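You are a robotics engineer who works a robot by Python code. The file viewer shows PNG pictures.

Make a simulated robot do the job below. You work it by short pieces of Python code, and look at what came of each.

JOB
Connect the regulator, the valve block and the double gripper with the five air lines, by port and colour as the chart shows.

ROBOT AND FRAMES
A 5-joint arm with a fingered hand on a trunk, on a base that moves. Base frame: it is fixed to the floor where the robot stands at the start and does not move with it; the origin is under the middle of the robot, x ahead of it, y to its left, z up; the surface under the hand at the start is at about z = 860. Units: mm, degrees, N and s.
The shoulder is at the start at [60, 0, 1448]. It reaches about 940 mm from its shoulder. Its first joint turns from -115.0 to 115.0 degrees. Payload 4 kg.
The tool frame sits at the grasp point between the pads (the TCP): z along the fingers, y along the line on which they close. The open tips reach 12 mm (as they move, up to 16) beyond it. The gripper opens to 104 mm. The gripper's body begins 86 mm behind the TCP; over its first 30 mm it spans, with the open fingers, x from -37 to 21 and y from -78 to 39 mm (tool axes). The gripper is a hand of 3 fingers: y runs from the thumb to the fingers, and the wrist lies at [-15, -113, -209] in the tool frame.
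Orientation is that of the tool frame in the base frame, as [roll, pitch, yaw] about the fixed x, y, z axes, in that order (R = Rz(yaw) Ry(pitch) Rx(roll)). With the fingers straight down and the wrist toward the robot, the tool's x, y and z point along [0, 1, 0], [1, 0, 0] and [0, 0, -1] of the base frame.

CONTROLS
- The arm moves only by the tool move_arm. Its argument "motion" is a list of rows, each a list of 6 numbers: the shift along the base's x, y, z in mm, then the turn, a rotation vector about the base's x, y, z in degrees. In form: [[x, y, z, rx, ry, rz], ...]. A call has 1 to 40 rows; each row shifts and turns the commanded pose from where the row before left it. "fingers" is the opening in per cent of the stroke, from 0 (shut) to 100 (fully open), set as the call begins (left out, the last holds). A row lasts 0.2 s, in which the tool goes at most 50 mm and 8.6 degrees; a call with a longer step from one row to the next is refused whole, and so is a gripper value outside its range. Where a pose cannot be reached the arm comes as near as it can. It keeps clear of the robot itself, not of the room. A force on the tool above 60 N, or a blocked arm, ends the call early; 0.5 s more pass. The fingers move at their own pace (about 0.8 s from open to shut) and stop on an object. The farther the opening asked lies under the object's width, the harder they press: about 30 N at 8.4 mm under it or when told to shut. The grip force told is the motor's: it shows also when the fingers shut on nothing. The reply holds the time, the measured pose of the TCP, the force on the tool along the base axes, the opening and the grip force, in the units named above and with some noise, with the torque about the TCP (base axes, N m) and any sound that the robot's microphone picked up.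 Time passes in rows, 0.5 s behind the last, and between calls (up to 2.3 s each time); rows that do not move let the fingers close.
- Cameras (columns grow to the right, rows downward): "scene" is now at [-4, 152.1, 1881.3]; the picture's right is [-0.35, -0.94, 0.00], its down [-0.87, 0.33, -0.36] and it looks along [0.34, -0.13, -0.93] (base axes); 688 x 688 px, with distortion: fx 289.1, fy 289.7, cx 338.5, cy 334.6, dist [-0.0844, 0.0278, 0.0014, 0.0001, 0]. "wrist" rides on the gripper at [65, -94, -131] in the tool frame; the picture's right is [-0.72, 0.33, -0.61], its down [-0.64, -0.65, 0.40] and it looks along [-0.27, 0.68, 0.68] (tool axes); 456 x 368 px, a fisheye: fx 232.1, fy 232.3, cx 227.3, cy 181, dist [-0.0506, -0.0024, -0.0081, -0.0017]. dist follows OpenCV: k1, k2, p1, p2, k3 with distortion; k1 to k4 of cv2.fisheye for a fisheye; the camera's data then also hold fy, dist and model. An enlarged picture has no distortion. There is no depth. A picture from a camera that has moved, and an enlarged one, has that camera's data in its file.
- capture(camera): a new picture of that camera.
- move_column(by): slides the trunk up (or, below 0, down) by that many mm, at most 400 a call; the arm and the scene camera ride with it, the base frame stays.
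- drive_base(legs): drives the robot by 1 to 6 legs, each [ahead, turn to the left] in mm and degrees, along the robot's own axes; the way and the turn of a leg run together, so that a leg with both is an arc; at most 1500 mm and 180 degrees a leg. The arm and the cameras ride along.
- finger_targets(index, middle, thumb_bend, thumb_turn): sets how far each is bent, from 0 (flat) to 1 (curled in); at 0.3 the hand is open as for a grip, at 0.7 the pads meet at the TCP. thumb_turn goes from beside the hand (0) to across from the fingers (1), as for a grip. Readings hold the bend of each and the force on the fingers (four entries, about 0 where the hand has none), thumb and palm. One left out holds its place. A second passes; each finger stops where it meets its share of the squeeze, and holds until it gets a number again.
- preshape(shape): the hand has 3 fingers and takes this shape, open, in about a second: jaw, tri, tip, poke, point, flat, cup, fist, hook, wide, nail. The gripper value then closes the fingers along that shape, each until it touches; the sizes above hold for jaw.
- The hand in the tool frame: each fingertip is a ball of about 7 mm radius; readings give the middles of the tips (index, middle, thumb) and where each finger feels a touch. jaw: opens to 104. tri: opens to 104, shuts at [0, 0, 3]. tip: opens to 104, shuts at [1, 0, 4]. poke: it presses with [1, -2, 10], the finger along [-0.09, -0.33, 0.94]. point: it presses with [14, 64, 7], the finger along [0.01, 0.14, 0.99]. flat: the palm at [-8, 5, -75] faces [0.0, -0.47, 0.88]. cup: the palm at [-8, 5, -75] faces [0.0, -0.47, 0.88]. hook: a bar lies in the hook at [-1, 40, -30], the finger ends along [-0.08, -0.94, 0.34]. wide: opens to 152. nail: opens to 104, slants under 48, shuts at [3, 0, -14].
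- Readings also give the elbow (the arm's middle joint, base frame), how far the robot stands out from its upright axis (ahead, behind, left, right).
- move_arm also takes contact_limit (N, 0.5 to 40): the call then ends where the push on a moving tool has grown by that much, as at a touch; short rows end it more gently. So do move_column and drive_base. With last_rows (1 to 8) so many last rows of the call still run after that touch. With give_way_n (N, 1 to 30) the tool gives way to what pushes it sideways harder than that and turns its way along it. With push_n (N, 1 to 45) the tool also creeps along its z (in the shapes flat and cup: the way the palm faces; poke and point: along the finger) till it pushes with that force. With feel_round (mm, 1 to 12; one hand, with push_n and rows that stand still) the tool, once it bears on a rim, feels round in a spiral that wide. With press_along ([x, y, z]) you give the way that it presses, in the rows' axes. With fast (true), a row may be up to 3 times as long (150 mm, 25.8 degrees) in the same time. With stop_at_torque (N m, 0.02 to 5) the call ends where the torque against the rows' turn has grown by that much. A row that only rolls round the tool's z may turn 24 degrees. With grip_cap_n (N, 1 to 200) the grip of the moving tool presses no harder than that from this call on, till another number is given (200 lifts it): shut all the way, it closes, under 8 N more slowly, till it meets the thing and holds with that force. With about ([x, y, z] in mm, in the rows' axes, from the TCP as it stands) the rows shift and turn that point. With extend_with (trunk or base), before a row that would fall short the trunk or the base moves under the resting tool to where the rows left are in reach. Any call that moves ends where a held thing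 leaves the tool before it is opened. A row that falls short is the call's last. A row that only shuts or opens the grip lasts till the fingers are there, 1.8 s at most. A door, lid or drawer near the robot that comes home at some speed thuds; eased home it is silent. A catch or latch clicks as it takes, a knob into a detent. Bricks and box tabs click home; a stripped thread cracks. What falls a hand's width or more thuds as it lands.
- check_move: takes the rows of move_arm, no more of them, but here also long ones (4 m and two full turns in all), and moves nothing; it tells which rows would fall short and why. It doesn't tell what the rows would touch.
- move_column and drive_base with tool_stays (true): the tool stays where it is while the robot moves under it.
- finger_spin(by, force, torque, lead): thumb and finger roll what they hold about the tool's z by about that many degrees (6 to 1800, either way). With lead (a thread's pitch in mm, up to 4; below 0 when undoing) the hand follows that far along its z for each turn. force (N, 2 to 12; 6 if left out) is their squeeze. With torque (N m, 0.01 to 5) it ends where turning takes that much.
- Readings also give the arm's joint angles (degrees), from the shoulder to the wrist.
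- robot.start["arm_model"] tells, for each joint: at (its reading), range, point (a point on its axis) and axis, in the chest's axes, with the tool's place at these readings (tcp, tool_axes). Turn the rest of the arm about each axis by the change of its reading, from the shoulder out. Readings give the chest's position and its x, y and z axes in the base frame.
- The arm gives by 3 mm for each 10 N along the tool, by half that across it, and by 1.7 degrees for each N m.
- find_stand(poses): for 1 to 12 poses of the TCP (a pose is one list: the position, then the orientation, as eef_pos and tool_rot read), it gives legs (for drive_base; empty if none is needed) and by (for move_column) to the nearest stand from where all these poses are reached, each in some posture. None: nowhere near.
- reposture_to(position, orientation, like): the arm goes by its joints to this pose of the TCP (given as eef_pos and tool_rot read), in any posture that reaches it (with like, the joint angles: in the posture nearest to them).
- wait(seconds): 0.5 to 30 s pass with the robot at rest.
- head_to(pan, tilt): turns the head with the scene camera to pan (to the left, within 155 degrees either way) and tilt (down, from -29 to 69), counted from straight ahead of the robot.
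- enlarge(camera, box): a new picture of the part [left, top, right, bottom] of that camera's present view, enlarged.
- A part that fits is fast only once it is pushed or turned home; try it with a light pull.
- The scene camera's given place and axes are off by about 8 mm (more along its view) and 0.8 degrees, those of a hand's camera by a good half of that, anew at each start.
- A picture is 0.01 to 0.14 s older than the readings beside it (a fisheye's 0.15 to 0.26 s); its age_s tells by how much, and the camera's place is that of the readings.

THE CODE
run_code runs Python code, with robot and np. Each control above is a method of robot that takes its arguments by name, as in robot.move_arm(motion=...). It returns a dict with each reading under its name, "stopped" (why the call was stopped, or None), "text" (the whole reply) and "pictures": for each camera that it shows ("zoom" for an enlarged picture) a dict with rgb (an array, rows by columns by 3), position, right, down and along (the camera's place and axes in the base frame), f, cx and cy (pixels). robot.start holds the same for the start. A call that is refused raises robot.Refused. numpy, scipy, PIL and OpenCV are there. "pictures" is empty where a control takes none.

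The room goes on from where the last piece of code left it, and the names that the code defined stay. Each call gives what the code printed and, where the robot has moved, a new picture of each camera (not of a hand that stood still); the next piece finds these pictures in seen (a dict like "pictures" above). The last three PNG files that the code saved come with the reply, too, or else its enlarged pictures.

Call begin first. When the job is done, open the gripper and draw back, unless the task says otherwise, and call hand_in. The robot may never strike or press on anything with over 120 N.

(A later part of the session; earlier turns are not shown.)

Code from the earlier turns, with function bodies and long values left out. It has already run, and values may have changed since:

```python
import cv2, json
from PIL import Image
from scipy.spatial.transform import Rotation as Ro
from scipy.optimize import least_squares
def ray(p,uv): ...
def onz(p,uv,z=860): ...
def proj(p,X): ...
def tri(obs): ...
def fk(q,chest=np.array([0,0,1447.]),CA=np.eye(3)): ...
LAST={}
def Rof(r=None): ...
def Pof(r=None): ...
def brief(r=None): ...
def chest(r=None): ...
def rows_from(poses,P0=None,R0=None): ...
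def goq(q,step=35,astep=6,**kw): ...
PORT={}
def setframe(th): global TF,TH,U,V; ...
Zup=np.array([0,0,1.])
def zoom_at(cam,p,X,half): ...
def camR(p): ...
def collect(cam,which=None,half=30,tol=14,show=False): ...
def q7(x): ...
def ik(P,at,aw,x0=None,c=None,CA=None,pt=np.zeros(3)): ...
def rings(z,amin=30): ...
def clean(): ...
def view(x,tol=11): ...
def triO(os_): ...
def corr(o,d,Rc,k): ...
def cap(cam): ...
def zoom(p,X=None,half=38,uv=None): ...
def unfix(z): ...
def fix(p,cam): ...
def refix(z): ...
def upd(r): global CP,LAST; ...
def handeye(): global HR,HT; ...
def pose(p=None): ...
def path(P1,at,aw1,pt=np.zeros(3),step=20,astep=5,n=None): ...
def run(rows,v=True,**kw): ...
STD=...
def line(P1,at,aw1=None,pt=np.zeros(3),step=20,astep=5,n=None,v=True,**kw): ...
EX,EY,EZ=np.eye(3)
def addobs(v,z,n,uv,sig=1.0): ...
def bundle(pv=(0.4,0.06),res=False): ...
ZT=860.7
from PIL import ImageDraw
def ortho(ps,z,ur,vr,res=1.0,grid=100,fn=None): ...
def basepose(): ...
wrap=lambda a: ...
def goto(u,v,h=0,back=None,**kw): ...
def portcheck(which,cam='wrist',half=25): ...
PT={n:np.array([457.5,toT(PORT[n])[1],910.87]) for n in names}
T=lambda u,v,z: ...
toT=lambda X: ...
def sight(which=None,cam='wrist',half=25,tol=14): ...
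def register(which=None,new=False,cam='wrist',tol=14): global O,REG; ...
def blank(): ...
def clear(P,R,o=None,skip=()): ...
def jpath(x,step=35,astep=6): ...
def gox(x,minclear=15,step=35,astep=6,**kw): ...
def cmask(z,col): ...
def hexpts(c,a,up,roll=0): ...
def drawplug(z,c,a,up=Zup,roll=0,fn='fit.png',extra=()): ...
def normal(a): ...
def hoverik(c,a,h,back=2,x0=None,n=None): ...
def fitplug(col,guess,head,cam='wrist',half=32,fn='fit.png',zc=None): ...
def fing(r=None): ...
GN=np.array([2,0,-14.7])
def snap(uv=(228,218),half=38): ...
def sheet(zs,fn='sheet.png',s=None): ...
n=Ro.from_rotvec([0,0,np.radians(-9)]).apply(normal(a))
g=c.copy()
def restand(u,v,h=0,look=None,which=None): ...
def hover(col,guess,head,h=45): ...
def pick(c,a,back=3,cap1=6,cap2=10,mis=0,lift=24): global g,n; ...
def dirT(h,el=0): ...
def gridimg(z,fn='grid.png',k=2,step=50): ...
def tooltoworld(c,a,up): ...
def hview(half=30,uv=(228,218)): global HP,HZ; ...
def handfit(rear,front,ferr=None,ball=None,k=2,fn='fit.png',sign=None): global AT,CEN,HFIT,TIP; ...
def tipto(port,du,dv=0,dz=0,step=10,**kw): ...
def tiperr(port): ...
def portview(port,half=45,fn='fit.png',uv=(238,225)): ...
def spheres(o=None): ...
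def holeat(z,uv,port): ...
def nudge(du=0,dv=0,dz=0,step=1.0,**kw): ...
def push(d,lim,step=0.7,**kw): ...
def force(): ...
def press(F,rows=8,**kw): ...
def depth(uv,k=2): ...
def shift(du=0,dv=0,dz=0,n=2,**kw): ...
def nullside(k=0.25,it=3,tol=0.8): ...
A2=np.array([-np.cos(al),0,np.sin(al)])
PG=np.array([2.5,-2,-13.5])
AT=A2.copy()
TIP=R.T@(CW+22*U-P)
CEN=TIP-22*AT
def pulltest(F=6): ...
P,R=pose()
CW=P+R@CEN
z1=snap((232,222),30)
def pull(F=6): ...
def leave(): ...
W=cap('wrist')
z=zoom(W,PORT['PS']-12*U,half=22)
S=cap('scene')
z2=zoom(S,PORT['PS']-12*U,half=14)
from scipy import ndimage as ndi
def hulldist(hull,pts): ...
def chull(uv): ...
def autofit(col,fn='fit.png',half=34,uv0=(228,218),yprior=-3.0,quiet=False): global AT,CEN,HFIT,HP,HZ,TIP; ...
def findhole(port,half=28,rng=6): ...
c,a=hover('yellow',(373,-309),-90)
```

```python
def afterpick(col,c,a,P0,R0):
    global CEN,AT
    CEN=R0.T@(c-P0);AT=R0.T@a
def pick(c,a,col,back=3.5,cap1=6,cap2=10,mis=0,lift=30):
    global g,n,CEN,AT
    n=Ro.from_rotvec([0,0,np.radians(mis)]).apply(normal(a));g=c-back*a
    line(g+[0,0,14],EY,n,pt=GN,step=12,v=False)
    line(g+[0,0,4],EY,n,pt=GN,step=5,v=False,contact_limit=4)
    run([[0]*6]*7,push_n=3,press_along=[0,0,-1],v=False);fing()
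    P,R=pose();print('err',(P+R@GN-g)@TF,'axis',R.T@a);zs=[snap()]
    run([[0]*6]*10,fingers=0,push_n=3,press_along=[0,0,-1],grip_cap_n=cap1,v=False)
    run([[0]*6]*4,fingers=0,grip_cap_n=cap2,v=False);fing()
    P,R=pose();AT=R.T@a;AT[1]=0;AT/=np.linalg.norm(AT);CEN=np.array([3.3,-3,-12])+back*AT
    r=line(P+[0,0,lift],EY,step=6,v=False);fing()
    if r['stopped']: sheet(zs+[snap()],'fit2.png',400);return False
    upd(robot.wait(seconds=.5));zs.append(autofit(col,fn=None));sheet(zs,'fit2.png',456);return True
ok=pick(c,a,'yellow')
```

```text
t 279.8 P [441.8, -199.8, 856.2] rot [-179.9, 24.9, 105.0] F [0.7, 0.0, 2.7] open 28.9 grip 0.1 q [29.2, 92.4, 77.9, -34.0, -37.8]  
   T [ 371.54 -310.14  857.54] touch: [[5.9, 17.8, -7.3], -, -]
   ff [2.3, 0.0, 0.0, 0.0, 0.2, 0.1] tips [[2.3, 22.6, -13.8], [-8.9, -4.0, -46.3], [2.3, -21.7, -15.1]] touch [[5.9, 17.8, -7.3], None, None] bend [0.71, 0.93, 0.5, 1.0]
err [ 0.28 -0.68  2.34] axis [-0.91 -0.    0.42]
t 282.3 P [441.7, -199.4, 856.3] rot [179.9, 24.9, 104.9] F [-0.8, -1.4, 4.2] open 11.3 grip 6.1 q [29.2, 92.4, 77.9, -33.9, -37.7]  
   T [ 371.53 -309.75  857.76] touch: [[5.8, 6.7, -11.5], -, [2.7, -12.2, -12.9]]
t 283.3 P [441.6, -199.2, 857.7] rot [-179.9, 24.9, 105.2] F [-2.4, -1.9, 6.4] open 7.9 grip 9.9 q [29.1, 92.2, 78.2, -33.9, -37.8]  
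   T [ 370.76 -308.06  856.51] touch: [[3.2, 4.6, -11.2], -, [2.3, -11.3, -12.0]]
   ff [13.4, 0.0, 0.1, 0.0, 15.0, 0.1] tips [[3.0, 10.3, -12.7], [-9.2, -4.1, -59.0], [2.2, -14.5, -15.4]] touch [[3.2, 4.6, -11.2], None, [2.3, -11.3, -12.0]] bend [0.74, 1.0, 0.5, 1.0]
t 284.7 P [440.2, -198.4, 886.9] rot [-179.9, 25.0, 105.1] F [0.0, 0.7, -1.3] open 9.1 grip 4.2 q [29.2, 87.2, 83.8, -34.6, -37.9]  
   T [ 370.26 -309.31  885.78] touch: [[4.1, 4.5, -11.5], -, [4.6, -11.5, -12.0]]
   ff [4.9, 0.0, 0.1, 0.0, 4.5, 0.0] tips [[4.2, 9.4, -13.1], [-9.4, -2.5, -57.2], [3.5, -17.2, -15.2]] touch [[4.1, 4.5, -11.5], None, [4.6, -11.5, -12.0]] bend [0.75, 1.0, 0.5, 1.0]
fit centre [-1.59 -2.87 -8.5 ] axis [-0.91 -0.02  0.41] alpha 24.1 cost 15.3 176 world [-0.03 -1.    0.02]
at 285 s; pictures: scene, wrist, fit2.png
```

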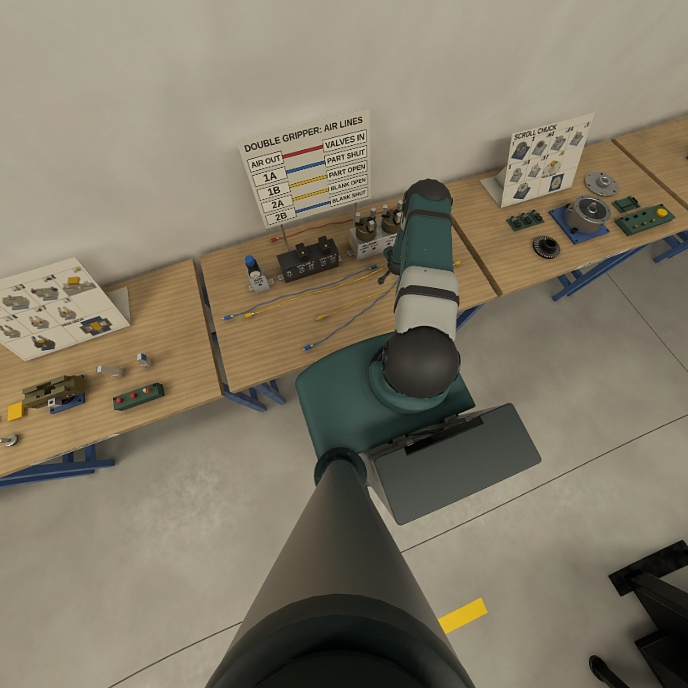

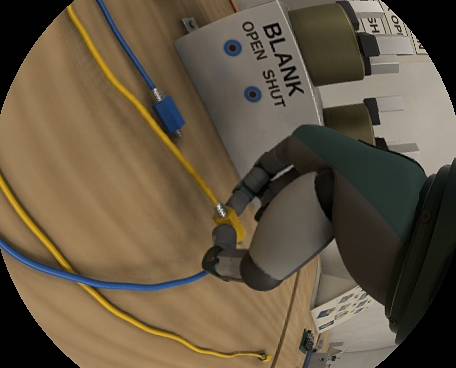

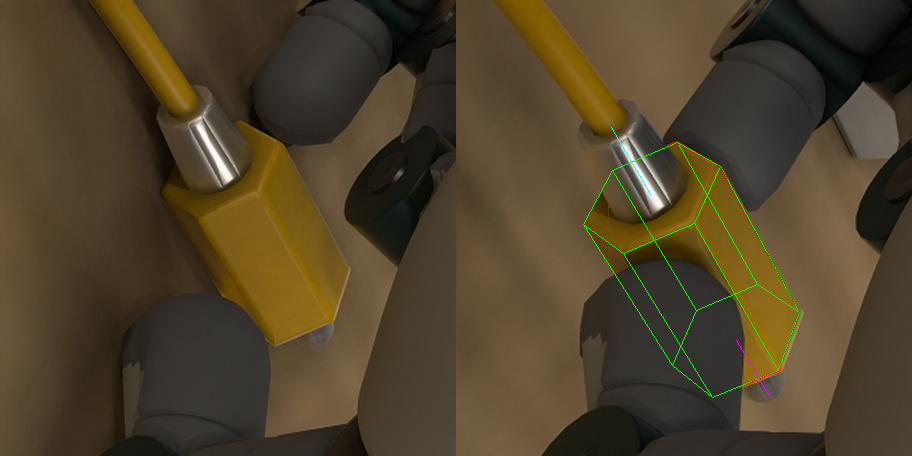

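```python
def carry(u,v,z,h,el=0,**kw):
    r=line(T(u,v,z),AT,dirT(h,el),pt=CEN,step=12,astep=4,v=False,**kw)
    if r['stopped']: raise Exception(r['stopped'])
    return r
def approach(port,col,dv=-3,dz=-1):
    x,e=ik(PORT[port]+9*U,AT,U,pt=TIP);P,R=fk(q7(x),*chest());print('seated q',x,round(e,2),'clear',clear(P,R,10),'y axis',R[:,1]@TF)
    tipto(port,-22,dv,dz,v=False,contact_limit=3);upd(robot.wait(seconds=.5));I1=autofit(col,fn=None)
    tipto(port,-7,dv,dz,step=4,v=False,contact_limit=2);upd(robot.wait(seconds=.5));tiperr(port)
    e,I2,b=findhole(port);sheet([I1,I2],'fit.png');return e
carry(362,-295,930,-60)
carry(385,-312,922,0);fing()
e=approach('PO','yellow')
```

```text
t 287.3 P [429.9, -189.8, 921.9] rot [-150.6, 20.7, 147.7] F [-0.4, -0.2, 1.2] open 9.7 grip 4.2 q [26.6, 79.4, 81.8, -3.2, -70.8]  
   T [ 363.19 -298.08  921.98] touch: [[4.0, 4.3, -11.9], -, [4.7, -10.6, -11.9]]
t 291.1 P [458.5, -201.6, 913.1] rot [-128.3, 14.4, -144.8] F [-0.3, -0.3, 0.2] open 9.7 grip 4.6 q [26.4, 82.7, 78.9, -2.2, -134.8]  
   T [ 387.73 -315.05  912.37] touch: [[4.3, 4.4, -11.2], -, [2.6, -10.6, -12.5]]
   ff [5.5, 0.0, 0.0, 0.1, 5.2, 0.0] tips [[3.9, 9.3, -15.0], [-9.7, -3.2, -56.9], [3.5, -17.2, -15.2]] touch [[4.3, 4.4, -11.2], None, [2.6, -10.6, -12.5]] bend [0.75, 0.99, 0.5, 1.0]
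seated q [  24.29   89.86   60.94    8.97 -132.38] 0.0 clear (4.2, 'grip', 6) y axis [-0.02  0.66 -0.75]
t 292.7 P [486.6, -203.1, 902.5] rot [-128.3, 14.5, -144.7] F [-0.3, 0.3, -0.1] open 9.7 grip 4.4 q [26.1, 86.9, 69.6, 3.1, -134.4]  
   T [ 415.14 -323.84  903.74] touch: [[2.9, 3.8, -11.0], -, [2.8, -12.0, -12.4]]
fit centre [-1.57 -2.96 -8.22] axis [-0.92 -0.02  0.38] alpha 22.4 cost 13.8 110 world [1.   0.03 0.02]
t 294.4 P [502.2, -198.2, 901.5] rot [-130.1, 14.0, -147.3] F [-0.5, -0.6, 0.5] open 9.7 grip 4.6 q [25.3, 88.8, 63.7, 8.5, -131.6]  
   T [ 430.17 -324.01  901.38] touch: [[3.8, 4.4, -10.8], -, [3.4, -11.2, -11.9]]
tip-port (u,v,z) cam-pose [-7.21 -3.92 -1.87] eef [-6.82 -4.91 -1.8 ] axis [ 1.   -0.01 -0.  ]
hole-model [2. 1.] score 14.2 hole-tip [7.21 5.92 2.87]
at 295 s; pictures: scene, wrist, fit.png
```

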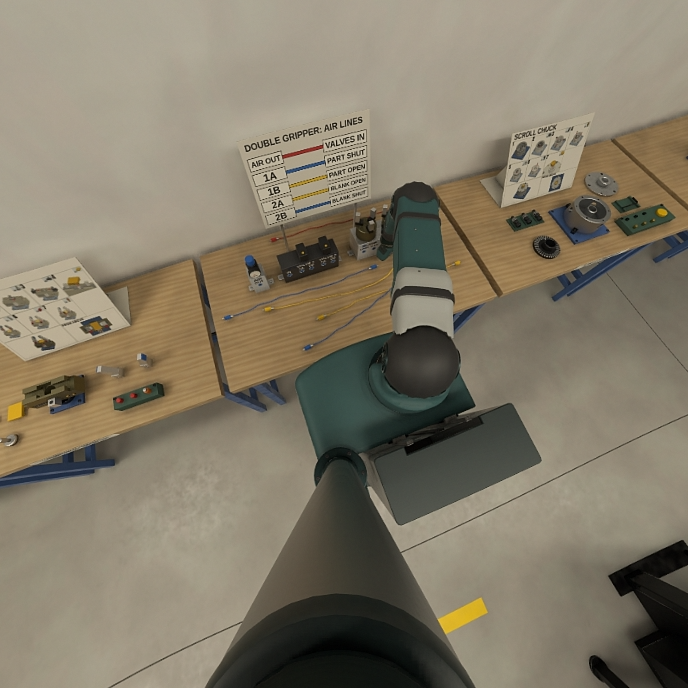

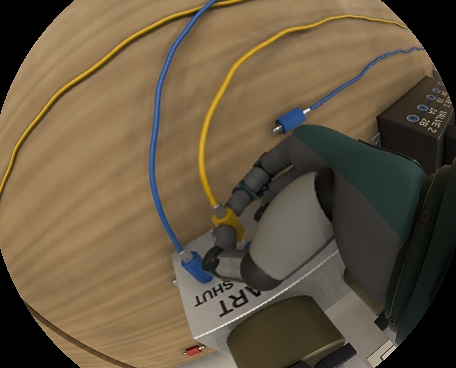

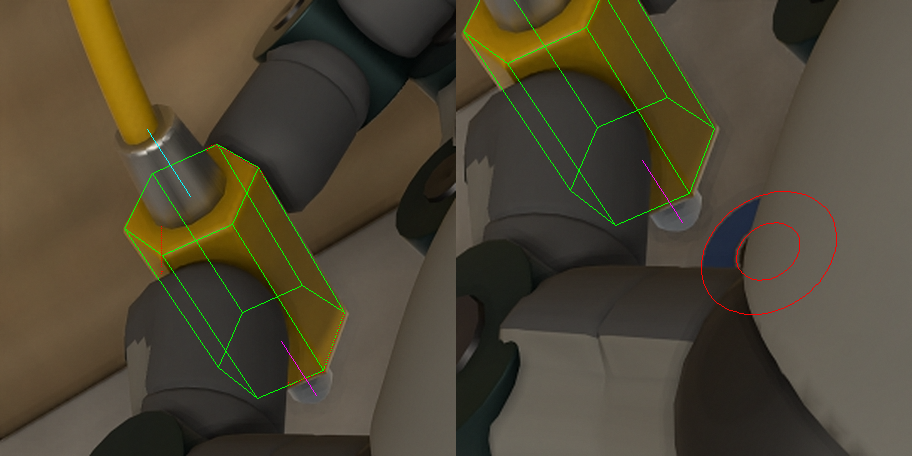

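```python
def align(port,e,stay=3.5,it=3,tol=0.6):
    ims=[]
    for i in range(it):
        shift(e[0]-stay,e[1],e[2],n=3,v=False,contact_limit=2);upd(robot.wait(seconds=.5))
        e,I,b=findhole(port);ims.append(I)
        if np.hypot(e[1],e[2])<tol: break
    sheet(ims,'fit.png',400);return e
_run=run
def run(rows,v=True,**kw):
    rows=np.array(rows,float);heard=[]
    for i in range(0,len(rows),40):
        r=upd(robot.move_arm(motion=rows[i:i+40].tolist(),**kw))
        if r['stopped']: break
    extra=[l for l in r['text'].split('\n') if l.split(':')[0] not in STD|{'touch'} and not l.startswith('stopped')]
    if v or r['stopped'] or extra:
        print('t',r['clock'],'T',toT(pose()[0]),'F',np.array(r['contact_force'])@TF,'open',r['opening'],'grip',r['gripper_force'],('STOP '+r['stopped'][:70]) if r['stopped'] else '',*extra)
    return r
e=align('PO',e)
```

```text
hole-model [2.1 0.4] score 25.9 hole-tip [ 2.97 -0.44 -0.19]
at 296 s; pictures: scene, wrist, fit.png
```

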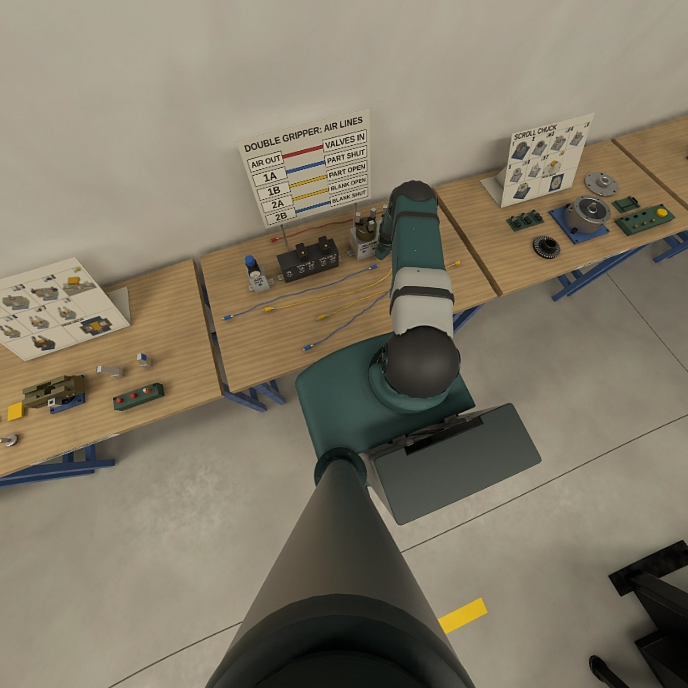

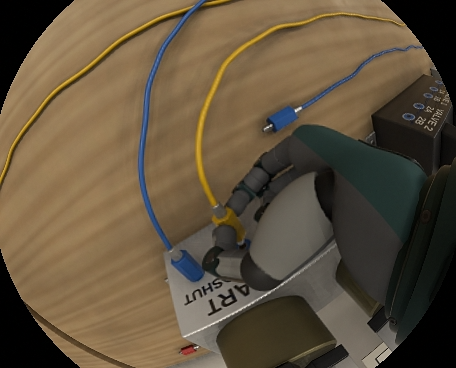

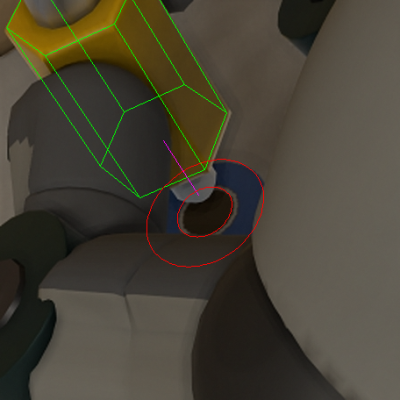

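```python
def tipnow():
    P,R=pose();return toT(0.5*(P+Pof())+R@TIP)
def seat(port,e,Fs=(5,9,13,17,21),up=0.2,side=0.0,cap=30):
    ref=tipnow()+e;zs=[]
    P,R=pose();rows,xs=path(P+R@TIP+(e[0]+6)*U+e[1]*V+e[2]*Zup,AT,None,TIP,step=0.7)
    r=run(rows,contact_limit=2.5,v=False);print('in',tipnow()-ref);zs.append(snap((232,222),30));done=False
    d=U+up*Zup+side*V;d/=np.linalg.norm(d)
    for F in Fs:
        r=run([[0]*6]*6,push_n=F,press_along=d.tolist(),grip_cap_n=min(cap,2.2*F+6),v=False)
        t=tipnow()-ref;f=np.array(r['mean force'])@TF;print('F',F,'tip',t,'f',f,'ff',r['finger forces'][:5])
        if 'snap' in r['text']: done=True;break
        if r['finger forces'][1]>6 or r['stopped']: break
        r=shift(0,np.clip(-.5*t[1]+.12*f[1],-1,1),np.clip(-.5*t[2]+.12*f[2],-1,1),n=1,v=False)
        if 'snap' in r['text']: done=True;break
    zs.append(snap((232,222),30));sheet(zs,'fit2.png',400);print('SNAP' if done else 'no snap');return done
done=seat('PO',e)
```

```text
t 299.8 T [ 439.96 -317.61  904.77] F [-1.77 -0.02 -0.1 ] open 8.3 grip 8.1 STOP stopped in row 13: the force on the tool changed by as much as was ask
in [3.18 0.35 0.71]
F 5 tip [3.57 0.26 0.54] f [-4.13 -0.52 -0.31] ff [16.8, 0.0, 0.1, 0.0, 17.2]
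F 9 tip [ 5.81  0.32 -0.68] f [-8.04 -0.65 -1.29] ff [24.2, 0.0, 0.0, 0.0, 25.0]
F 13 tip [ 6.09 -0.16 -0.07] f [-11.47  -1.37  -1.2 ] ff [30.1, 0.0, 0.0, 0.0, 31.2]
F 17 tip [ 9.14  1.31 -0.1 ] f [-14.49  -1.6   -2.24] ff [28.9, 0.1, 0.0, 0.0, 28.2]
F 21 tip [12.18  1.2  -0.81] f [-16.91  -0.92  -2.8 ] ff [29.7, 0.0, 0.0, 0.1, 31.2]
no snap
at 309 s; pictures: scene, wrist, fit2.png
```

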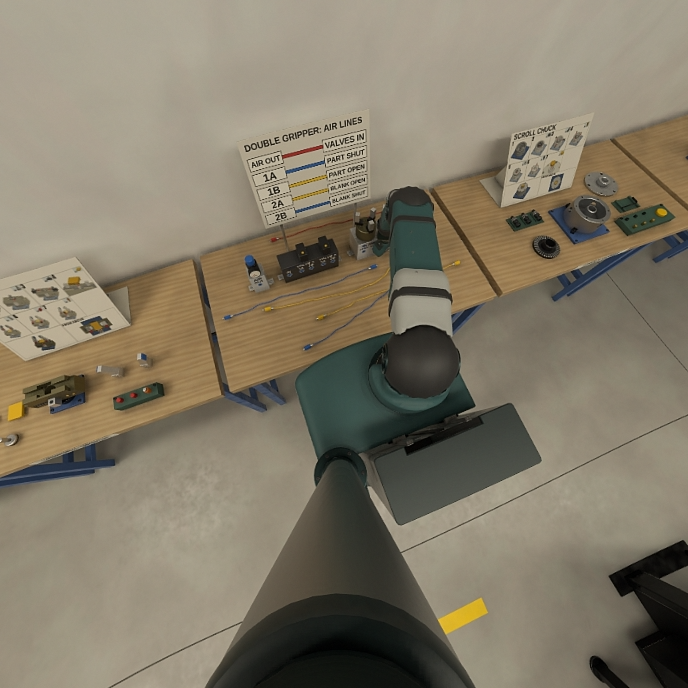

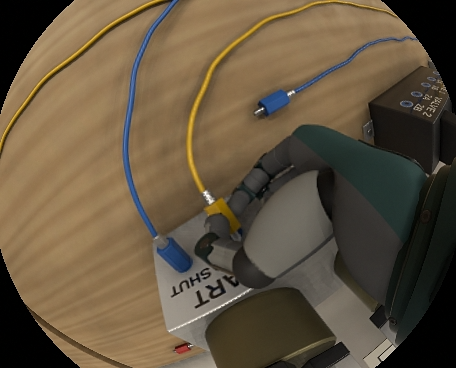

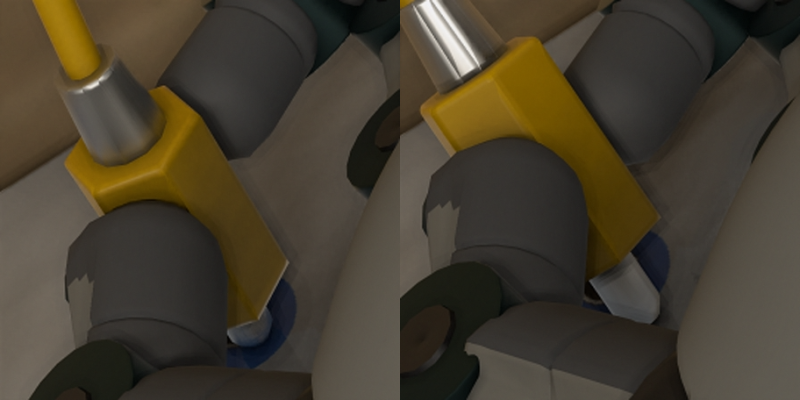

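```python
P,R=pose()
r=shift(-10,0,-2,n=5);fing()
r=shift(-25,0,0,n=6,grip_cap_n=12);fing()
upd(robot.wait(seconds=.5))
al=np.radians(-15);AT=np.array([-np.cos(al),0,np.sin(al)]);CEN=np.array([3,-3,-11.])
I=autofit('yellow')
```

```text
t 310.3 T [ 449.97 -318.81  904.08] F [-0.75 -0.1   0.1 ] open 4.5 grip 28.4 
   ff [29.2, 0.1, 0.1, 0.0, 33.0, 0.0] tips [[3.7, 8.2, -13.8], [-8.7, -3.0, -57.6], [8.6, -14.2, -14.0]] touch [[4.5, 4.3, -9.9], None, [7.3, -8.9, -9.0]] bend [0.75, 1.0, 0.5, 1.0]
t 312.0 T [ 424.01 -319.38  905.01] F [-0.6   0.07 -0.6 ] open 7.4 grip 5.3 
   ff [6.0, 0.0, 0.0, 0.0, 6.1, 0.0] tips [[4.1, 9.1, -13.6], [-8.7, -3.0, -57.6], [6.3, -15.4, -15.3]] touch [[1.8, 4.1, -10.2], None, [6.2, -9.9, -9.9]] bend [0.75, 1.0, 0.5, 1.0]
fit centre [ 4.53 -2.22 -9.15] axis [-1.  0. -0.] alpha -0.1 cost 6.6 170 world [0.93 0.29 0.25]
at 313 s; pictures: scene, wrist, fit.png
```

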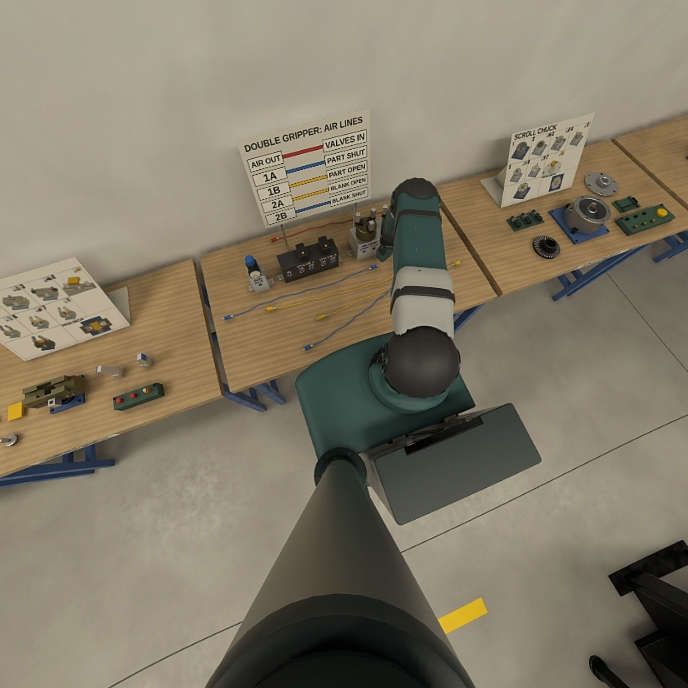

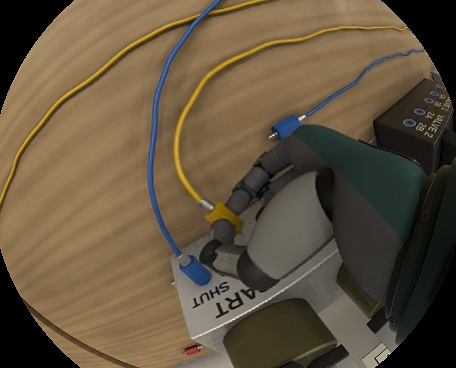

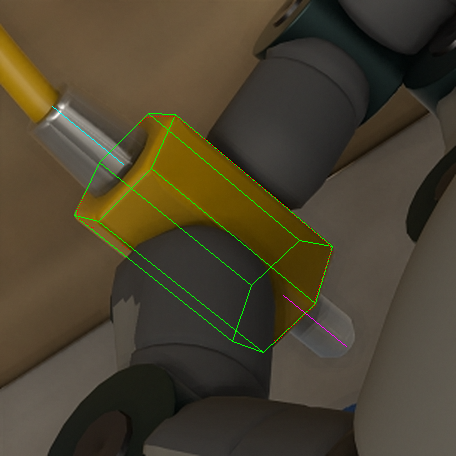

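```python
def laydown(u,v,head,via=None):
    a=dirT(head);P,R=pose();n=normal(a)
    line(T(u,v,ZT+35),EY,n,pt=GN,step=12,astep=4,v=False)
    line(T(u,v,ZT+16),EY,n,pt=GN,step=8,v=False)
    r=line(T(u,v,ZT+8.5),EY,n,pt=GN,step=1.5,v=False,contact_limit=3);fing()
    run([[0]*6]*4,fingers=27,v=False)
    P,R=pose();line(P+R@GN+[0,0,45],EY,None,pt=GN,step=10,v=False);upd(robot.wait(seconds=.5))
al=np.radians(24);AT=np.array([-np.cos(al),0,np.sin(al)]);CEN=np.array([3.5,-3,-11.])
carry(385,-310,925,0);carry(362,-292,928,-60)
laydown(368,-296,-87)
c,a=fitplug('yellow',(368,-296),-88)
```

```text
t 322.3 T [ 367.03 -303.82  864.02] F [-1.11  0.1   2.2 ] open 7.2 grip 9.3 STOP stopped in row 4: the force on the tool changed by as much as was aske
   ff [11.7, 0.1, 0.0, 0.1, 12.2, 0.1] tips [[3.1, 9.1, -13.1], [-8.7, -3.0, -57.6], [6.1, -14.8, -15.5]] touch [[1.8, 5.4, -9.6], None, [3.7, -9.1, -9.7]] bend [0.75, 1.0, 0.5, 1.0]
yellow u,v,head [ 368.56 -301.12  -47.95] rms 0.39
at 326 s; pictures: scene, wrist, fit.png
```

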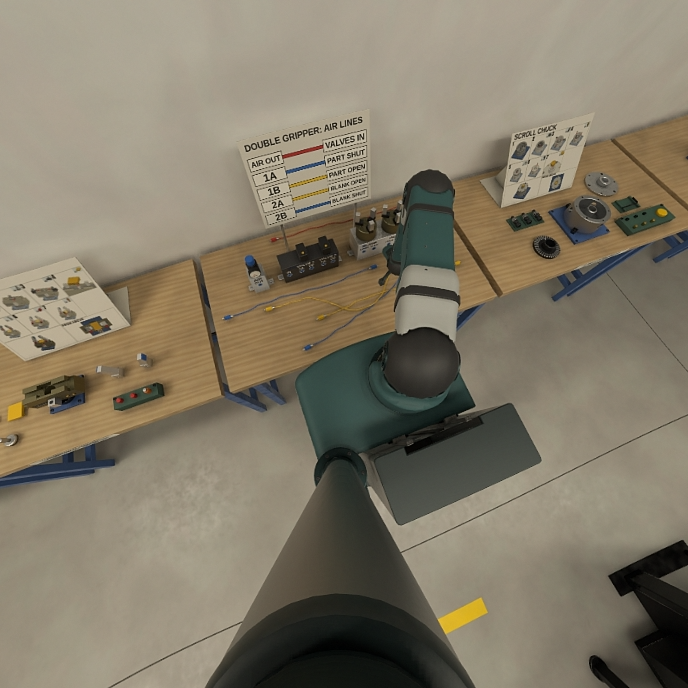

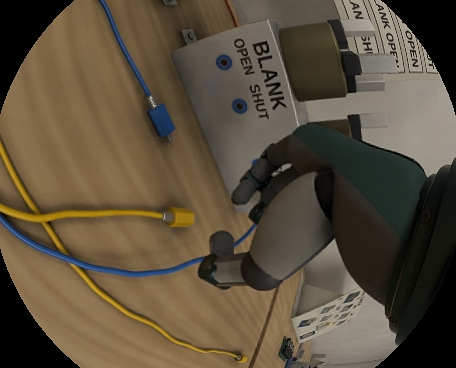

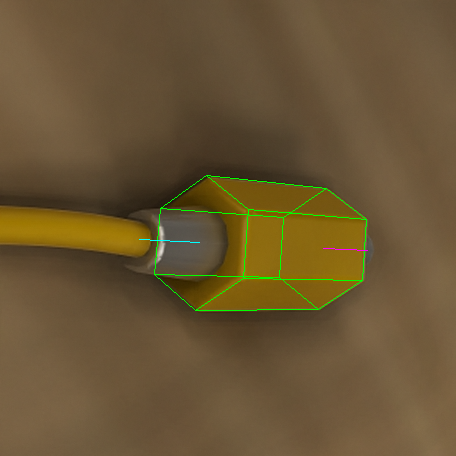

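```python
def standfor(u,v,head,alpha=27,ub=-190):
    a=dirT(head);n=normal(a);sg=np.sign(np.cross(n,a)[2])   # +1: tip to the left of the closing line
    ph=np.degrees(np.arctan(np.sin(np.radians(alpha))/0.75));az=np.degrees(np.arctan2(n@V,n@U))+sg*ph
    return ub,v-15-(u-ub-60)*np.tan(np.radians(az))
print(standfor(368.6,-301,-48))
restand(-195,-420,look=[-14,66,118,-40,0])
c,a=hover('yellow',(368.6,-301),-48)
```

```text
(-190, np.float64(-411.2268045376853))
[[0, 88.18737447011779], [-402.2872263896699, 0], [0, -87.53611378538119]]
t 338.3 P [332.5, -385.2, 1007.6] rot [-176.0, -0.2, 96.0] F [-0.2, -0.3, 0.1] open 28.4 grip 0.0 q [9.7, 62.1, 134.9, -49.9, 0.3]  
base [-188.4 -418.3    0.2]
before [('IN', [1.2, -0.4]), ('1A', [1.0, -0.4]), ('1B', [1.0, -0.5]), ('2A', [0.8, -0.4]), ('2B', [0.8, -0.5]), ('BO', [0.5, -0.6]), ('BS', [0.6, -0.6])]
shift [-0.69  0.23 -0.04] res [0.09 0.06 0.03 0.12 0.   0.06 0.15]
yellow u,v,head [ 370.46 -301.68  -48.78] rms 0.37
alpha 23.4 clear (52.7, 'grip', 6)
at 344 s; pictures: scene, wrist, fit.png
```

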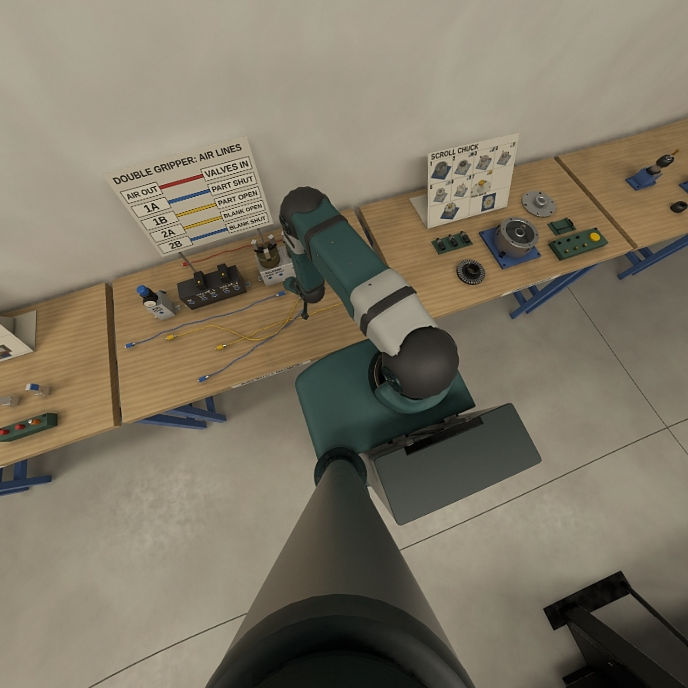

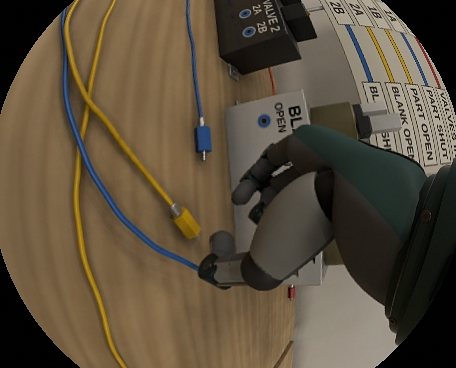

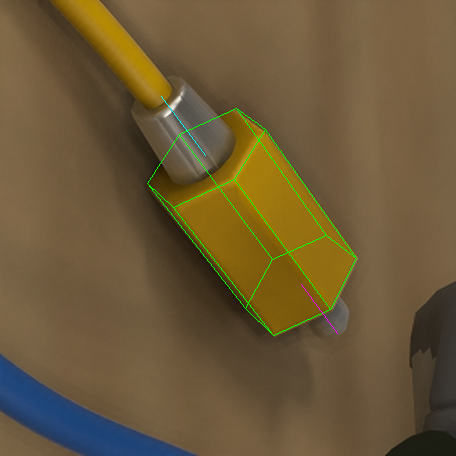

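```python
def touchmid():
    t=LAST.get('touch')
    if t and t[0] and t[2]: return 0.5*(np.array(t[0])+np.array(t[2]))
def autofit(col,fn='fit.png',half=34,uv0=(228,218),prior=True):
    global AT,TIP,CEN,HFIT,HZ,HP
    HZ=z=snap(uv0,half);HP=P,R=pose();tm=touchmid() if prior else None
    sc_=z['f']/((P+R@CEN-z['position'])@z['along']);m=cmask(z,col).astype(np.uint8);k=int(sc_*5.2)|1
    mo=cv2.morphologyEx(m,cv2.MORPH_OPEN,cv2.getStructuringElement(cv2.MORPH_ELLIPSE,(k,k)))
    nl,lab,st,ce=cv2.connectedComponentsWithStats(mo);uv=proj(z,P+R@CEN)
    i=min([i for i in range(1,nl) if st[i,4]>sc_**2*30],key=lambda i:np.linalg.norm(ce[i]-uv))
    nl2,lab2=cv2.connectedComponents(m);j=np.bincount(lab2[lab==i]).argmax()
    m2=((lab2==j)&(cv2.dilate((lab==i).astype(np.uint8),np.ones((int(sc_*9)|1,)*2,np.uint8))>0)).astype(np.uint8)
    cs,_=cv2.findContours(m2,cv2.RETR_EXTERNAL,cv2.CHAIN_APPROX_NONE);pts=max(cs,key=len)[:,0,:].astype(float)
    hl=chull(pts);pts=pts[hulldist(hl,pts)>-1.6][::2]
    A0=AT.copy();C0=CEN.copy();e1=np.cross(A0,EZ);e1/=np.linalg.norm(e1);e2=np.cross(A0,e1)
    def mk(x):
        a=A0+x[3]*e1+x[4]*e2;a=a/np.linalg.norm(a);s=e1-(e1@a)*a;s/=np.linalg.norm(s);return x[:3],a,np.cos(x[5])*s+np.sin(x[5])*np.cross(a,s)
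    def f(x):
        c,a,up=mk(x);d=hulldist(chull(proj(z,P+hexpts(c,a,up)@R.T)),pts)+1.2
        d=np.where(d>0,d,-np.sqrt(4*np.log1p(d*d/4)))
        pr=np.cross(tm-c,a)/0.6 if tm is not None else np.zeros(3)
        return np.r_[d/4,pr,x[3:5]/0.15,(c-C0)/4]
    s=min((least_squares(f,np.r_[C0+dz*EZ,0,0,np.radians(r0)],x_scale=[1,1,1,.05,.05,.1]) for r0 in (0,15,30,45) for dz in (-1.5,1.5)),key=lambda s:s.cost)
    c,a,up=mk(s.x);AT=a;CEN=c;TIP=c+22*a;HFIT=(c,a,up)
    print('fit centre',c,'axis',a,'alpha',np.degrees(np.arcsin(a[2])).round(1),'cost',round(s.cost,1),len(pts),'world',(R@a)@TF,'pinch behind front',None if tm is None else round(12+(c-tm)@a,1))
    I=drawplug(z,P+R@c,R@a,R@up,fn=None);d=ImageDraw.Draw(I)
    for q in pts: d.point(tuple(q),fill=(255,0,0))
    if fn: I.save(fn)
    return I
def probe(port,col,dv=-2.5,dz=-5.5):
    """touch the face beside the hole; shifts PORT[port] to the felt depth and the seen hole"""
    x,e=ik(PORT[port]+9*U,AT,U,pt=TIP);P,R=fk(q7(x),*chest());print('seated q',x,round(e,2),'clear',clear(P,R,10),'y axis',R[:,1]@TF)
    tipto(port,-20,dv,dz,v=False,contact_limit=3);upd(robot.wait(seconds=.5));I1=autofit(col,fn=None)
    tipto(port,-6,dv,dz,step=4,v=False,contact_limit=2)
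    r=push(14,1.2,step=0.6,v=False);f=force()
    P,R=pose();du=(P+R@TIP-PORT[port])@U;print('face at',round(du,1),'eef',round((Pof()+R@TIP-PORT[port])@U,1))
    PORT[port]=PORT[port]+du*U
    e,I2,b=findhole(port,rng=7);PORT[port]=PORT[port]+b[1]*V+b[2]*Zup;sheet([I1,I2],'fit.png');return e
ok=pick(c,a,'yellow',mis=3)
if ok:
    carry(372,-300,925,-35);carry(388,-312,918,0)
    e=probe('PO','yellow')
```

```text
ff [1.8, 0.0, 0.1, 0.1, 0.0, 0.0] tips [[2.7, 20.9, -13.9], [-8.3, -3.7, -47.6], [1.1, -22.4, -15.6]] touch [[6.5, 16.5, -7.1], None, None] bend [0.71, 0.93, 0.5, 1.0]
err [0.14 1.65 1.23] axis [-0.9  -0.06  0.44]
   ff [17.0, 0.0, 0.0, 0.0, 14.8, 0.0] tips [[4.0, 9.0, -12.2], [-9.3, -1.8, -57.8], [2.5, -14.6, -14.1]] touch [[3.5, 4.4, -10.8], None, [3.4, -11.1, -10.7]] bend [0.74, 1.0, 0.5, 1.0]
   ff [9.4, 0.0, 0.1, 0.0, 9.3, 0.1] tips [[4.1, 8.6, -10.9], [-9.3, -2.0, -56.5], [2.5, -14.6, -14.1]] touch [[3.6, 4.5, -9.6], None, [3.8, -10.4, -10.2]] bend [0.74, 0.99, 0.5, 1.0]
fit centre [-1.11 -1.93 -6.92] axis [-0.89  0.03  0.44] alpha 26.4 cost 27.4 106 world [ 0.72 -0.69 -0.  ] pinch behind front 17.6
seated q [-13.09  84.35  74.39  -1.43 -90.65] 0.01 clear (4.4, 'grip', 6) y axis [ 0.03  0.83 -0.56]
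fit centre [-0.02 -0.6  -7.34] axis [-0.78  0.27  0.56] alpha 34.3 cost 23.8 101 world [ 0.96  0.11 -0.26] pinch behind front 16.1
t 363.8 T [ 444.94 -323.32  900.95] F [-1.32 -0.26 -1.3 ] open 4.0 grip 4.7 STOP stopped in row 19: the force on the tool changed by as much as was ask
F(u,v,z) [-0.57 -0.04 -0.28] ff [8.9, 0.1, 0.1, 0.0, 8.8, 0.0]
face at 5.1 eef 4.5
hole-model [ 1.4 -1.1] score 35.6 hole-tip [-0.    5.63  3.65]
at 365 s; pictures: scene, wrist, fit2.png, fit.png
```

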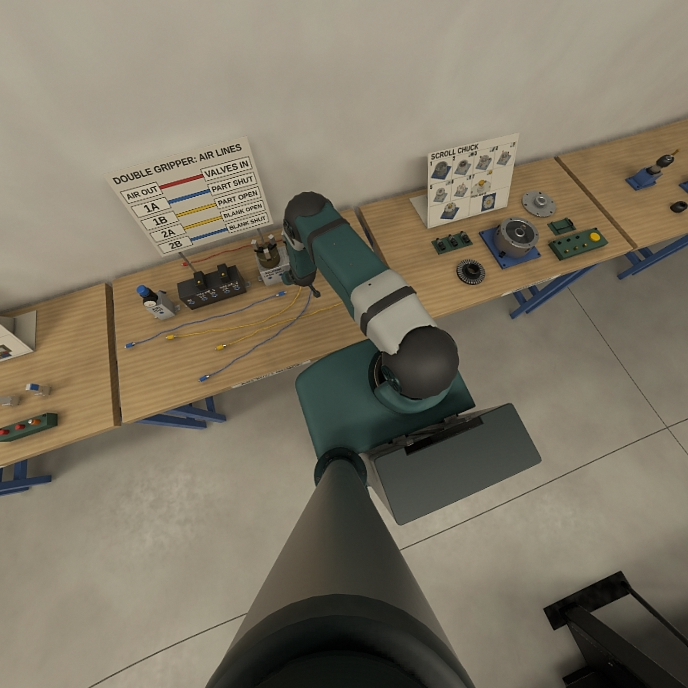

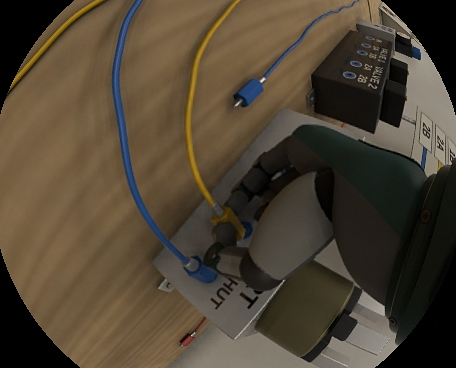

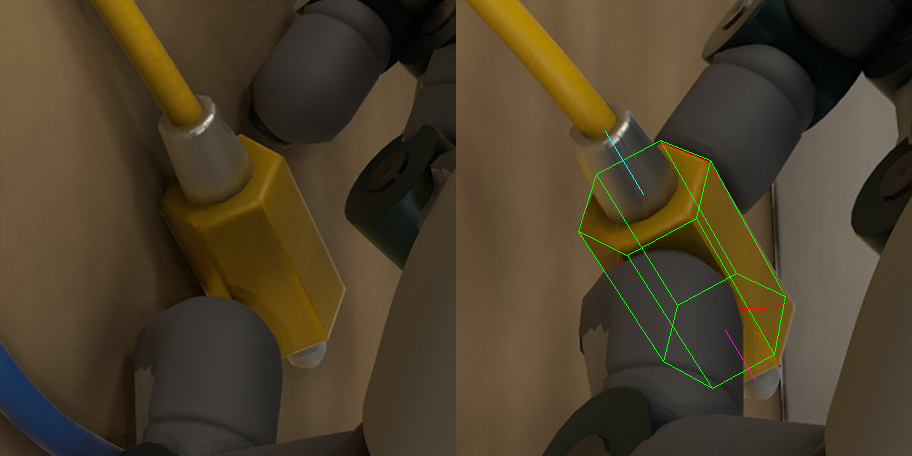

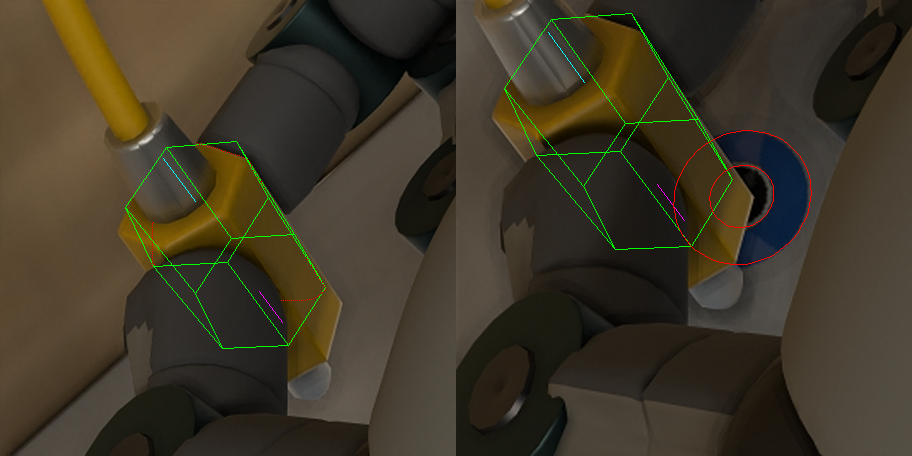

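```python
PORT['PO']=T(*PT['PO'])
r=shift(-18,0,0,n=5);upd(robot.wait(seconds=.5))
def cmask(z,col):
    im=cv2.GaussianBlur(z['rgb'].astype(float),(0,0),0.8);R_,G,B=im[...,0],im[...,1],im[...,2]
    if col=='blue': return (B>R_*1.3+4)&(B>G*1.1)
    if col=='yellow': return (B<YT*R_)&(G>0.55*R_)&(R_>35)
    return (R_>1.9*G)&(R_>35)
YT=0.39
z=snap((228,218),34);im=z['rgb'].astype(float)
ratio=np.clip(im[...,2]/(im[...,0]+1)*255,0,255).astype(np.uint8)
sheet([z,Image.fromarray(cv2.applyColorMap(ratio,cv2.COLORMAP_JET)[...,::-1].copy()),Image.fromarray(cmask(z,'yellow').astype(np.uint8)*255).convert('RGB')],'fit.png')
for p_ in [(320,310),(300,350),(260,230),(170,240),(60,200),(30,400)]: print(p_,im[p_[1],p_[0]])
```

```text
t 365.8 T [ 427.18 -320.71  901.35] F [-0.15  0.56  0.2 ] open 4.0 grip 4.6 
(320, 310) [99. 76. 29.]
(300, 350) [74. 55. 16.]
(260, 230) [63. 48. 17.]
(170, 240) [123.  92.  29.]
(60, 200) [78. 62. 42.]
(30, 400) [88. 79. 67.]
at 366 s; pictures: scene, wrist, fit.png
```

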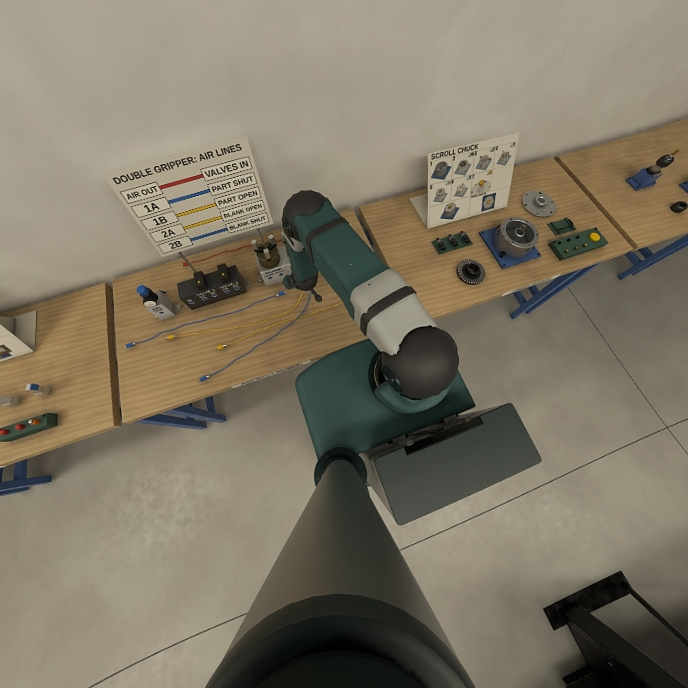

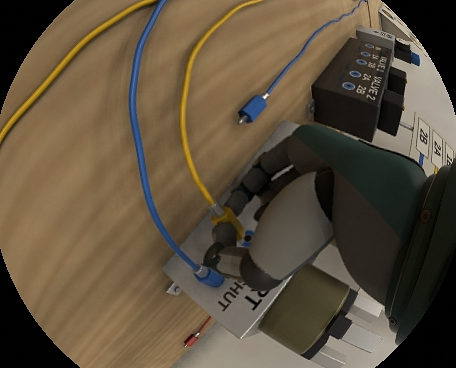

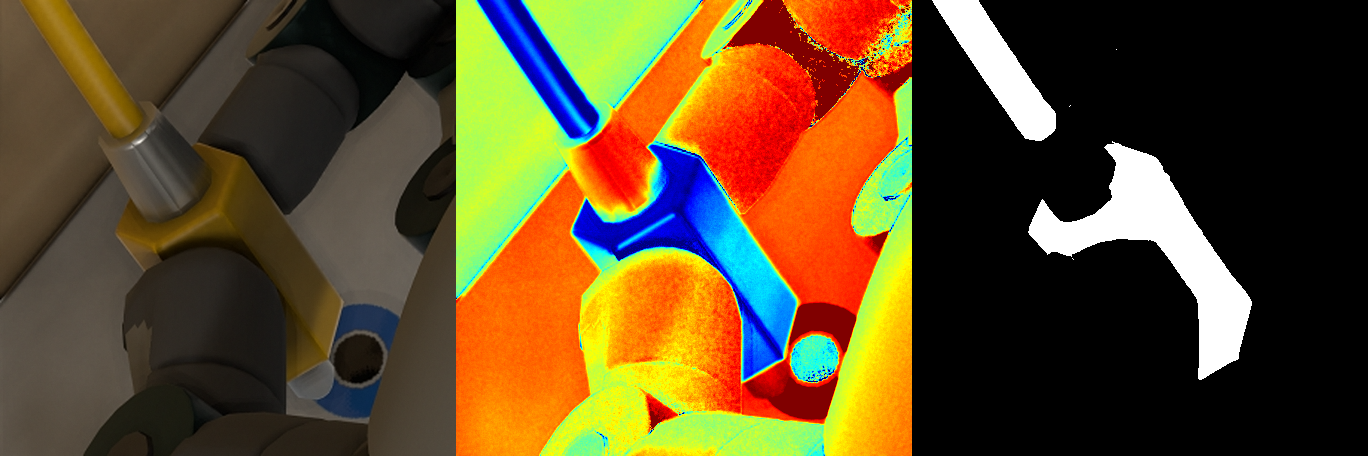

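```python
YT=0.43
def cmask(z,col):
    im=cv2.GaussianBlur(z['rgb'].astype(float),(0,0),0.8);R_,G,B=im[...,0],im[...,1],im[...,2]
    if col=='blue': return (B>R_*1.3+4)&(B>G*1.1)
    if col=='yellow': return (B<YT*R_)&(G>0.55*R_)&(R_>22)
    return (R_>1.8*G)&(R_>25)
def autofit(col,fn='fit.png',half=34,uv0=(228,218),prior=True,reach=4):
    global AT,TIP,CEN,HFIT,HZ,HP
    HZ=z=snap(uv0,half);HP=P,R=pose();tm=touchmid() if prior else None
    sc_=z['f']/((P+R@CEN-z['position'])@z['along']);m=cmask(z,col).astype(np.uint8)
    reg=np.zeros(m.shape,np.uint8);cv2.fillConvexPoly(reg,chull(proj(z,P+hexpts(CEN,AT,EZ)@R.T)).astype(np.int32),1)
    m=cv2.morphologyEx(m,cv2.MORPH_OPEN,np.ones((3,3),np.uint8))&cv2.dilate(reg,cv2.getStructuringElement(cv2.MORPH_ELLIPSE,(int(2*reach*sc_)|1,)*2))
    nl,lab,st,ce=cv2.connectedComponentsWithStats(m);j=1+np.argmax(np.bincount(lab[reg>0],minlength=nl)[1:])
    cs,_=cv2.findContours((lab==j).astype(np.uint8),cv2.RETR_EXTERNAL,cv2.CHAIN_APPROX_NONE);pts=max(cs,key=len)[:,0,:].astype(float)
    hl=chull(pts);pts=pts[hulldist(hl,pts)>-1.6][::2]
    A0=AT.copy();C0=CEN.copy();e1=np.cross(A0,EZ);e1/=np.linalg.norm(e1);e2=np.cross(A0,e1)
    def mk(x):
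        a=A0+x[3]*e1+x[4]*e2;a=a/np.linalg.norm(a);s=e1-(e1@a)*a;s/=np.linalg.norm(s);return x[:3],a,np.cos(x[5])*s+np.sin(x[5])*np.cross(a,s)
    def f(x):
        c,a,up=mk(x);d=hulldist(chull(proj(z,P+hexpts(c,a,up)@R.T)),pts)+0.8
        d=np.where(d>0,d,-np.sqrt(4*np.log1p(d*d/4)))
        pr=np.cross(tm-c,a)/0.8 if tm is not None else np.zeros(3)
        return np.r_[d/4,pr,x[3:5]/0.2,(c-C0)/4]
    s=min((least_squares(f,np.r_[C0+dz*EZ,0,0,np.radians(r0)],x_scale=[1,1,1,.05,.05,.1]) for r0 in (0,15,30,45) for dz in (-1.5,1.5)),key=lambda s:s.cost)
    c,a,up=mk(s.x);AT=a;CEN=c;TIP=c+22*a;HFIT=(c,a,up)
    print('fit centre',c,'axis',a,'alpha',np.degrees(np.arcsin(a[2])).round(1),'cost',round(s.cost,1),len(pts),'world',(R@a)@TF,'pinch behind front',None if tm is None else round(12+(c-tm)@a,1))
    I=drawplug(z,P+R@c,R@a,R@up,fn=None);d=ImageDraw.Draw(I)
    for q in pts: d.point(tuple(q),fill=(255,0,0))
    if fn: I.save(fn)
    return I
AT=np.array([-0.9,0,0.43]);CEN=np.array([-1.2,-3,-8.])
I=autofit('yellow',fn='fit2.png')
e=probe('PO','yellow')
```

```text
fit centre [-0.65 -2.97 -8.17] axis [-0.95 -0.03  0.32] alpha 18.9 cost 1.7 132 world [ 0.91 -0.13  0.39] pinch behind front 15.1
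seated q [-13.06  86.49  65.89  13.21 -89.09] 0.01 clear (0.3, 'grip', 6) y axis [-0.03  0.81 -0.58]
fit centre [-0.75 -3.47 -8.5 ] axis [-0.96 -0.03  0.29] alpha 17.0 cost 2.6 176 world [1.   0.02 0.03] pinch behind front 14.6
t 374.4 T [ 439.31 -321.21  896.92] F [-0.86  0.65  0.7 ] open 4.1 grip 5.4 STOP stopped in row 17: the force on the tool changed by as much as was ask
F(u,v,z) [-0.98 -0.17 -0.31] ff [9.6, 0.0, 0.1, 0.0, 9.5, 0.0]
face at 2.2 eef 1.9
hole-model [ 0.6 -0.7] score 21.8 hole-tip [0.   3.66 4.58]
at 375 s; pictures: scene, wrist, fit2.png, fit.png
```

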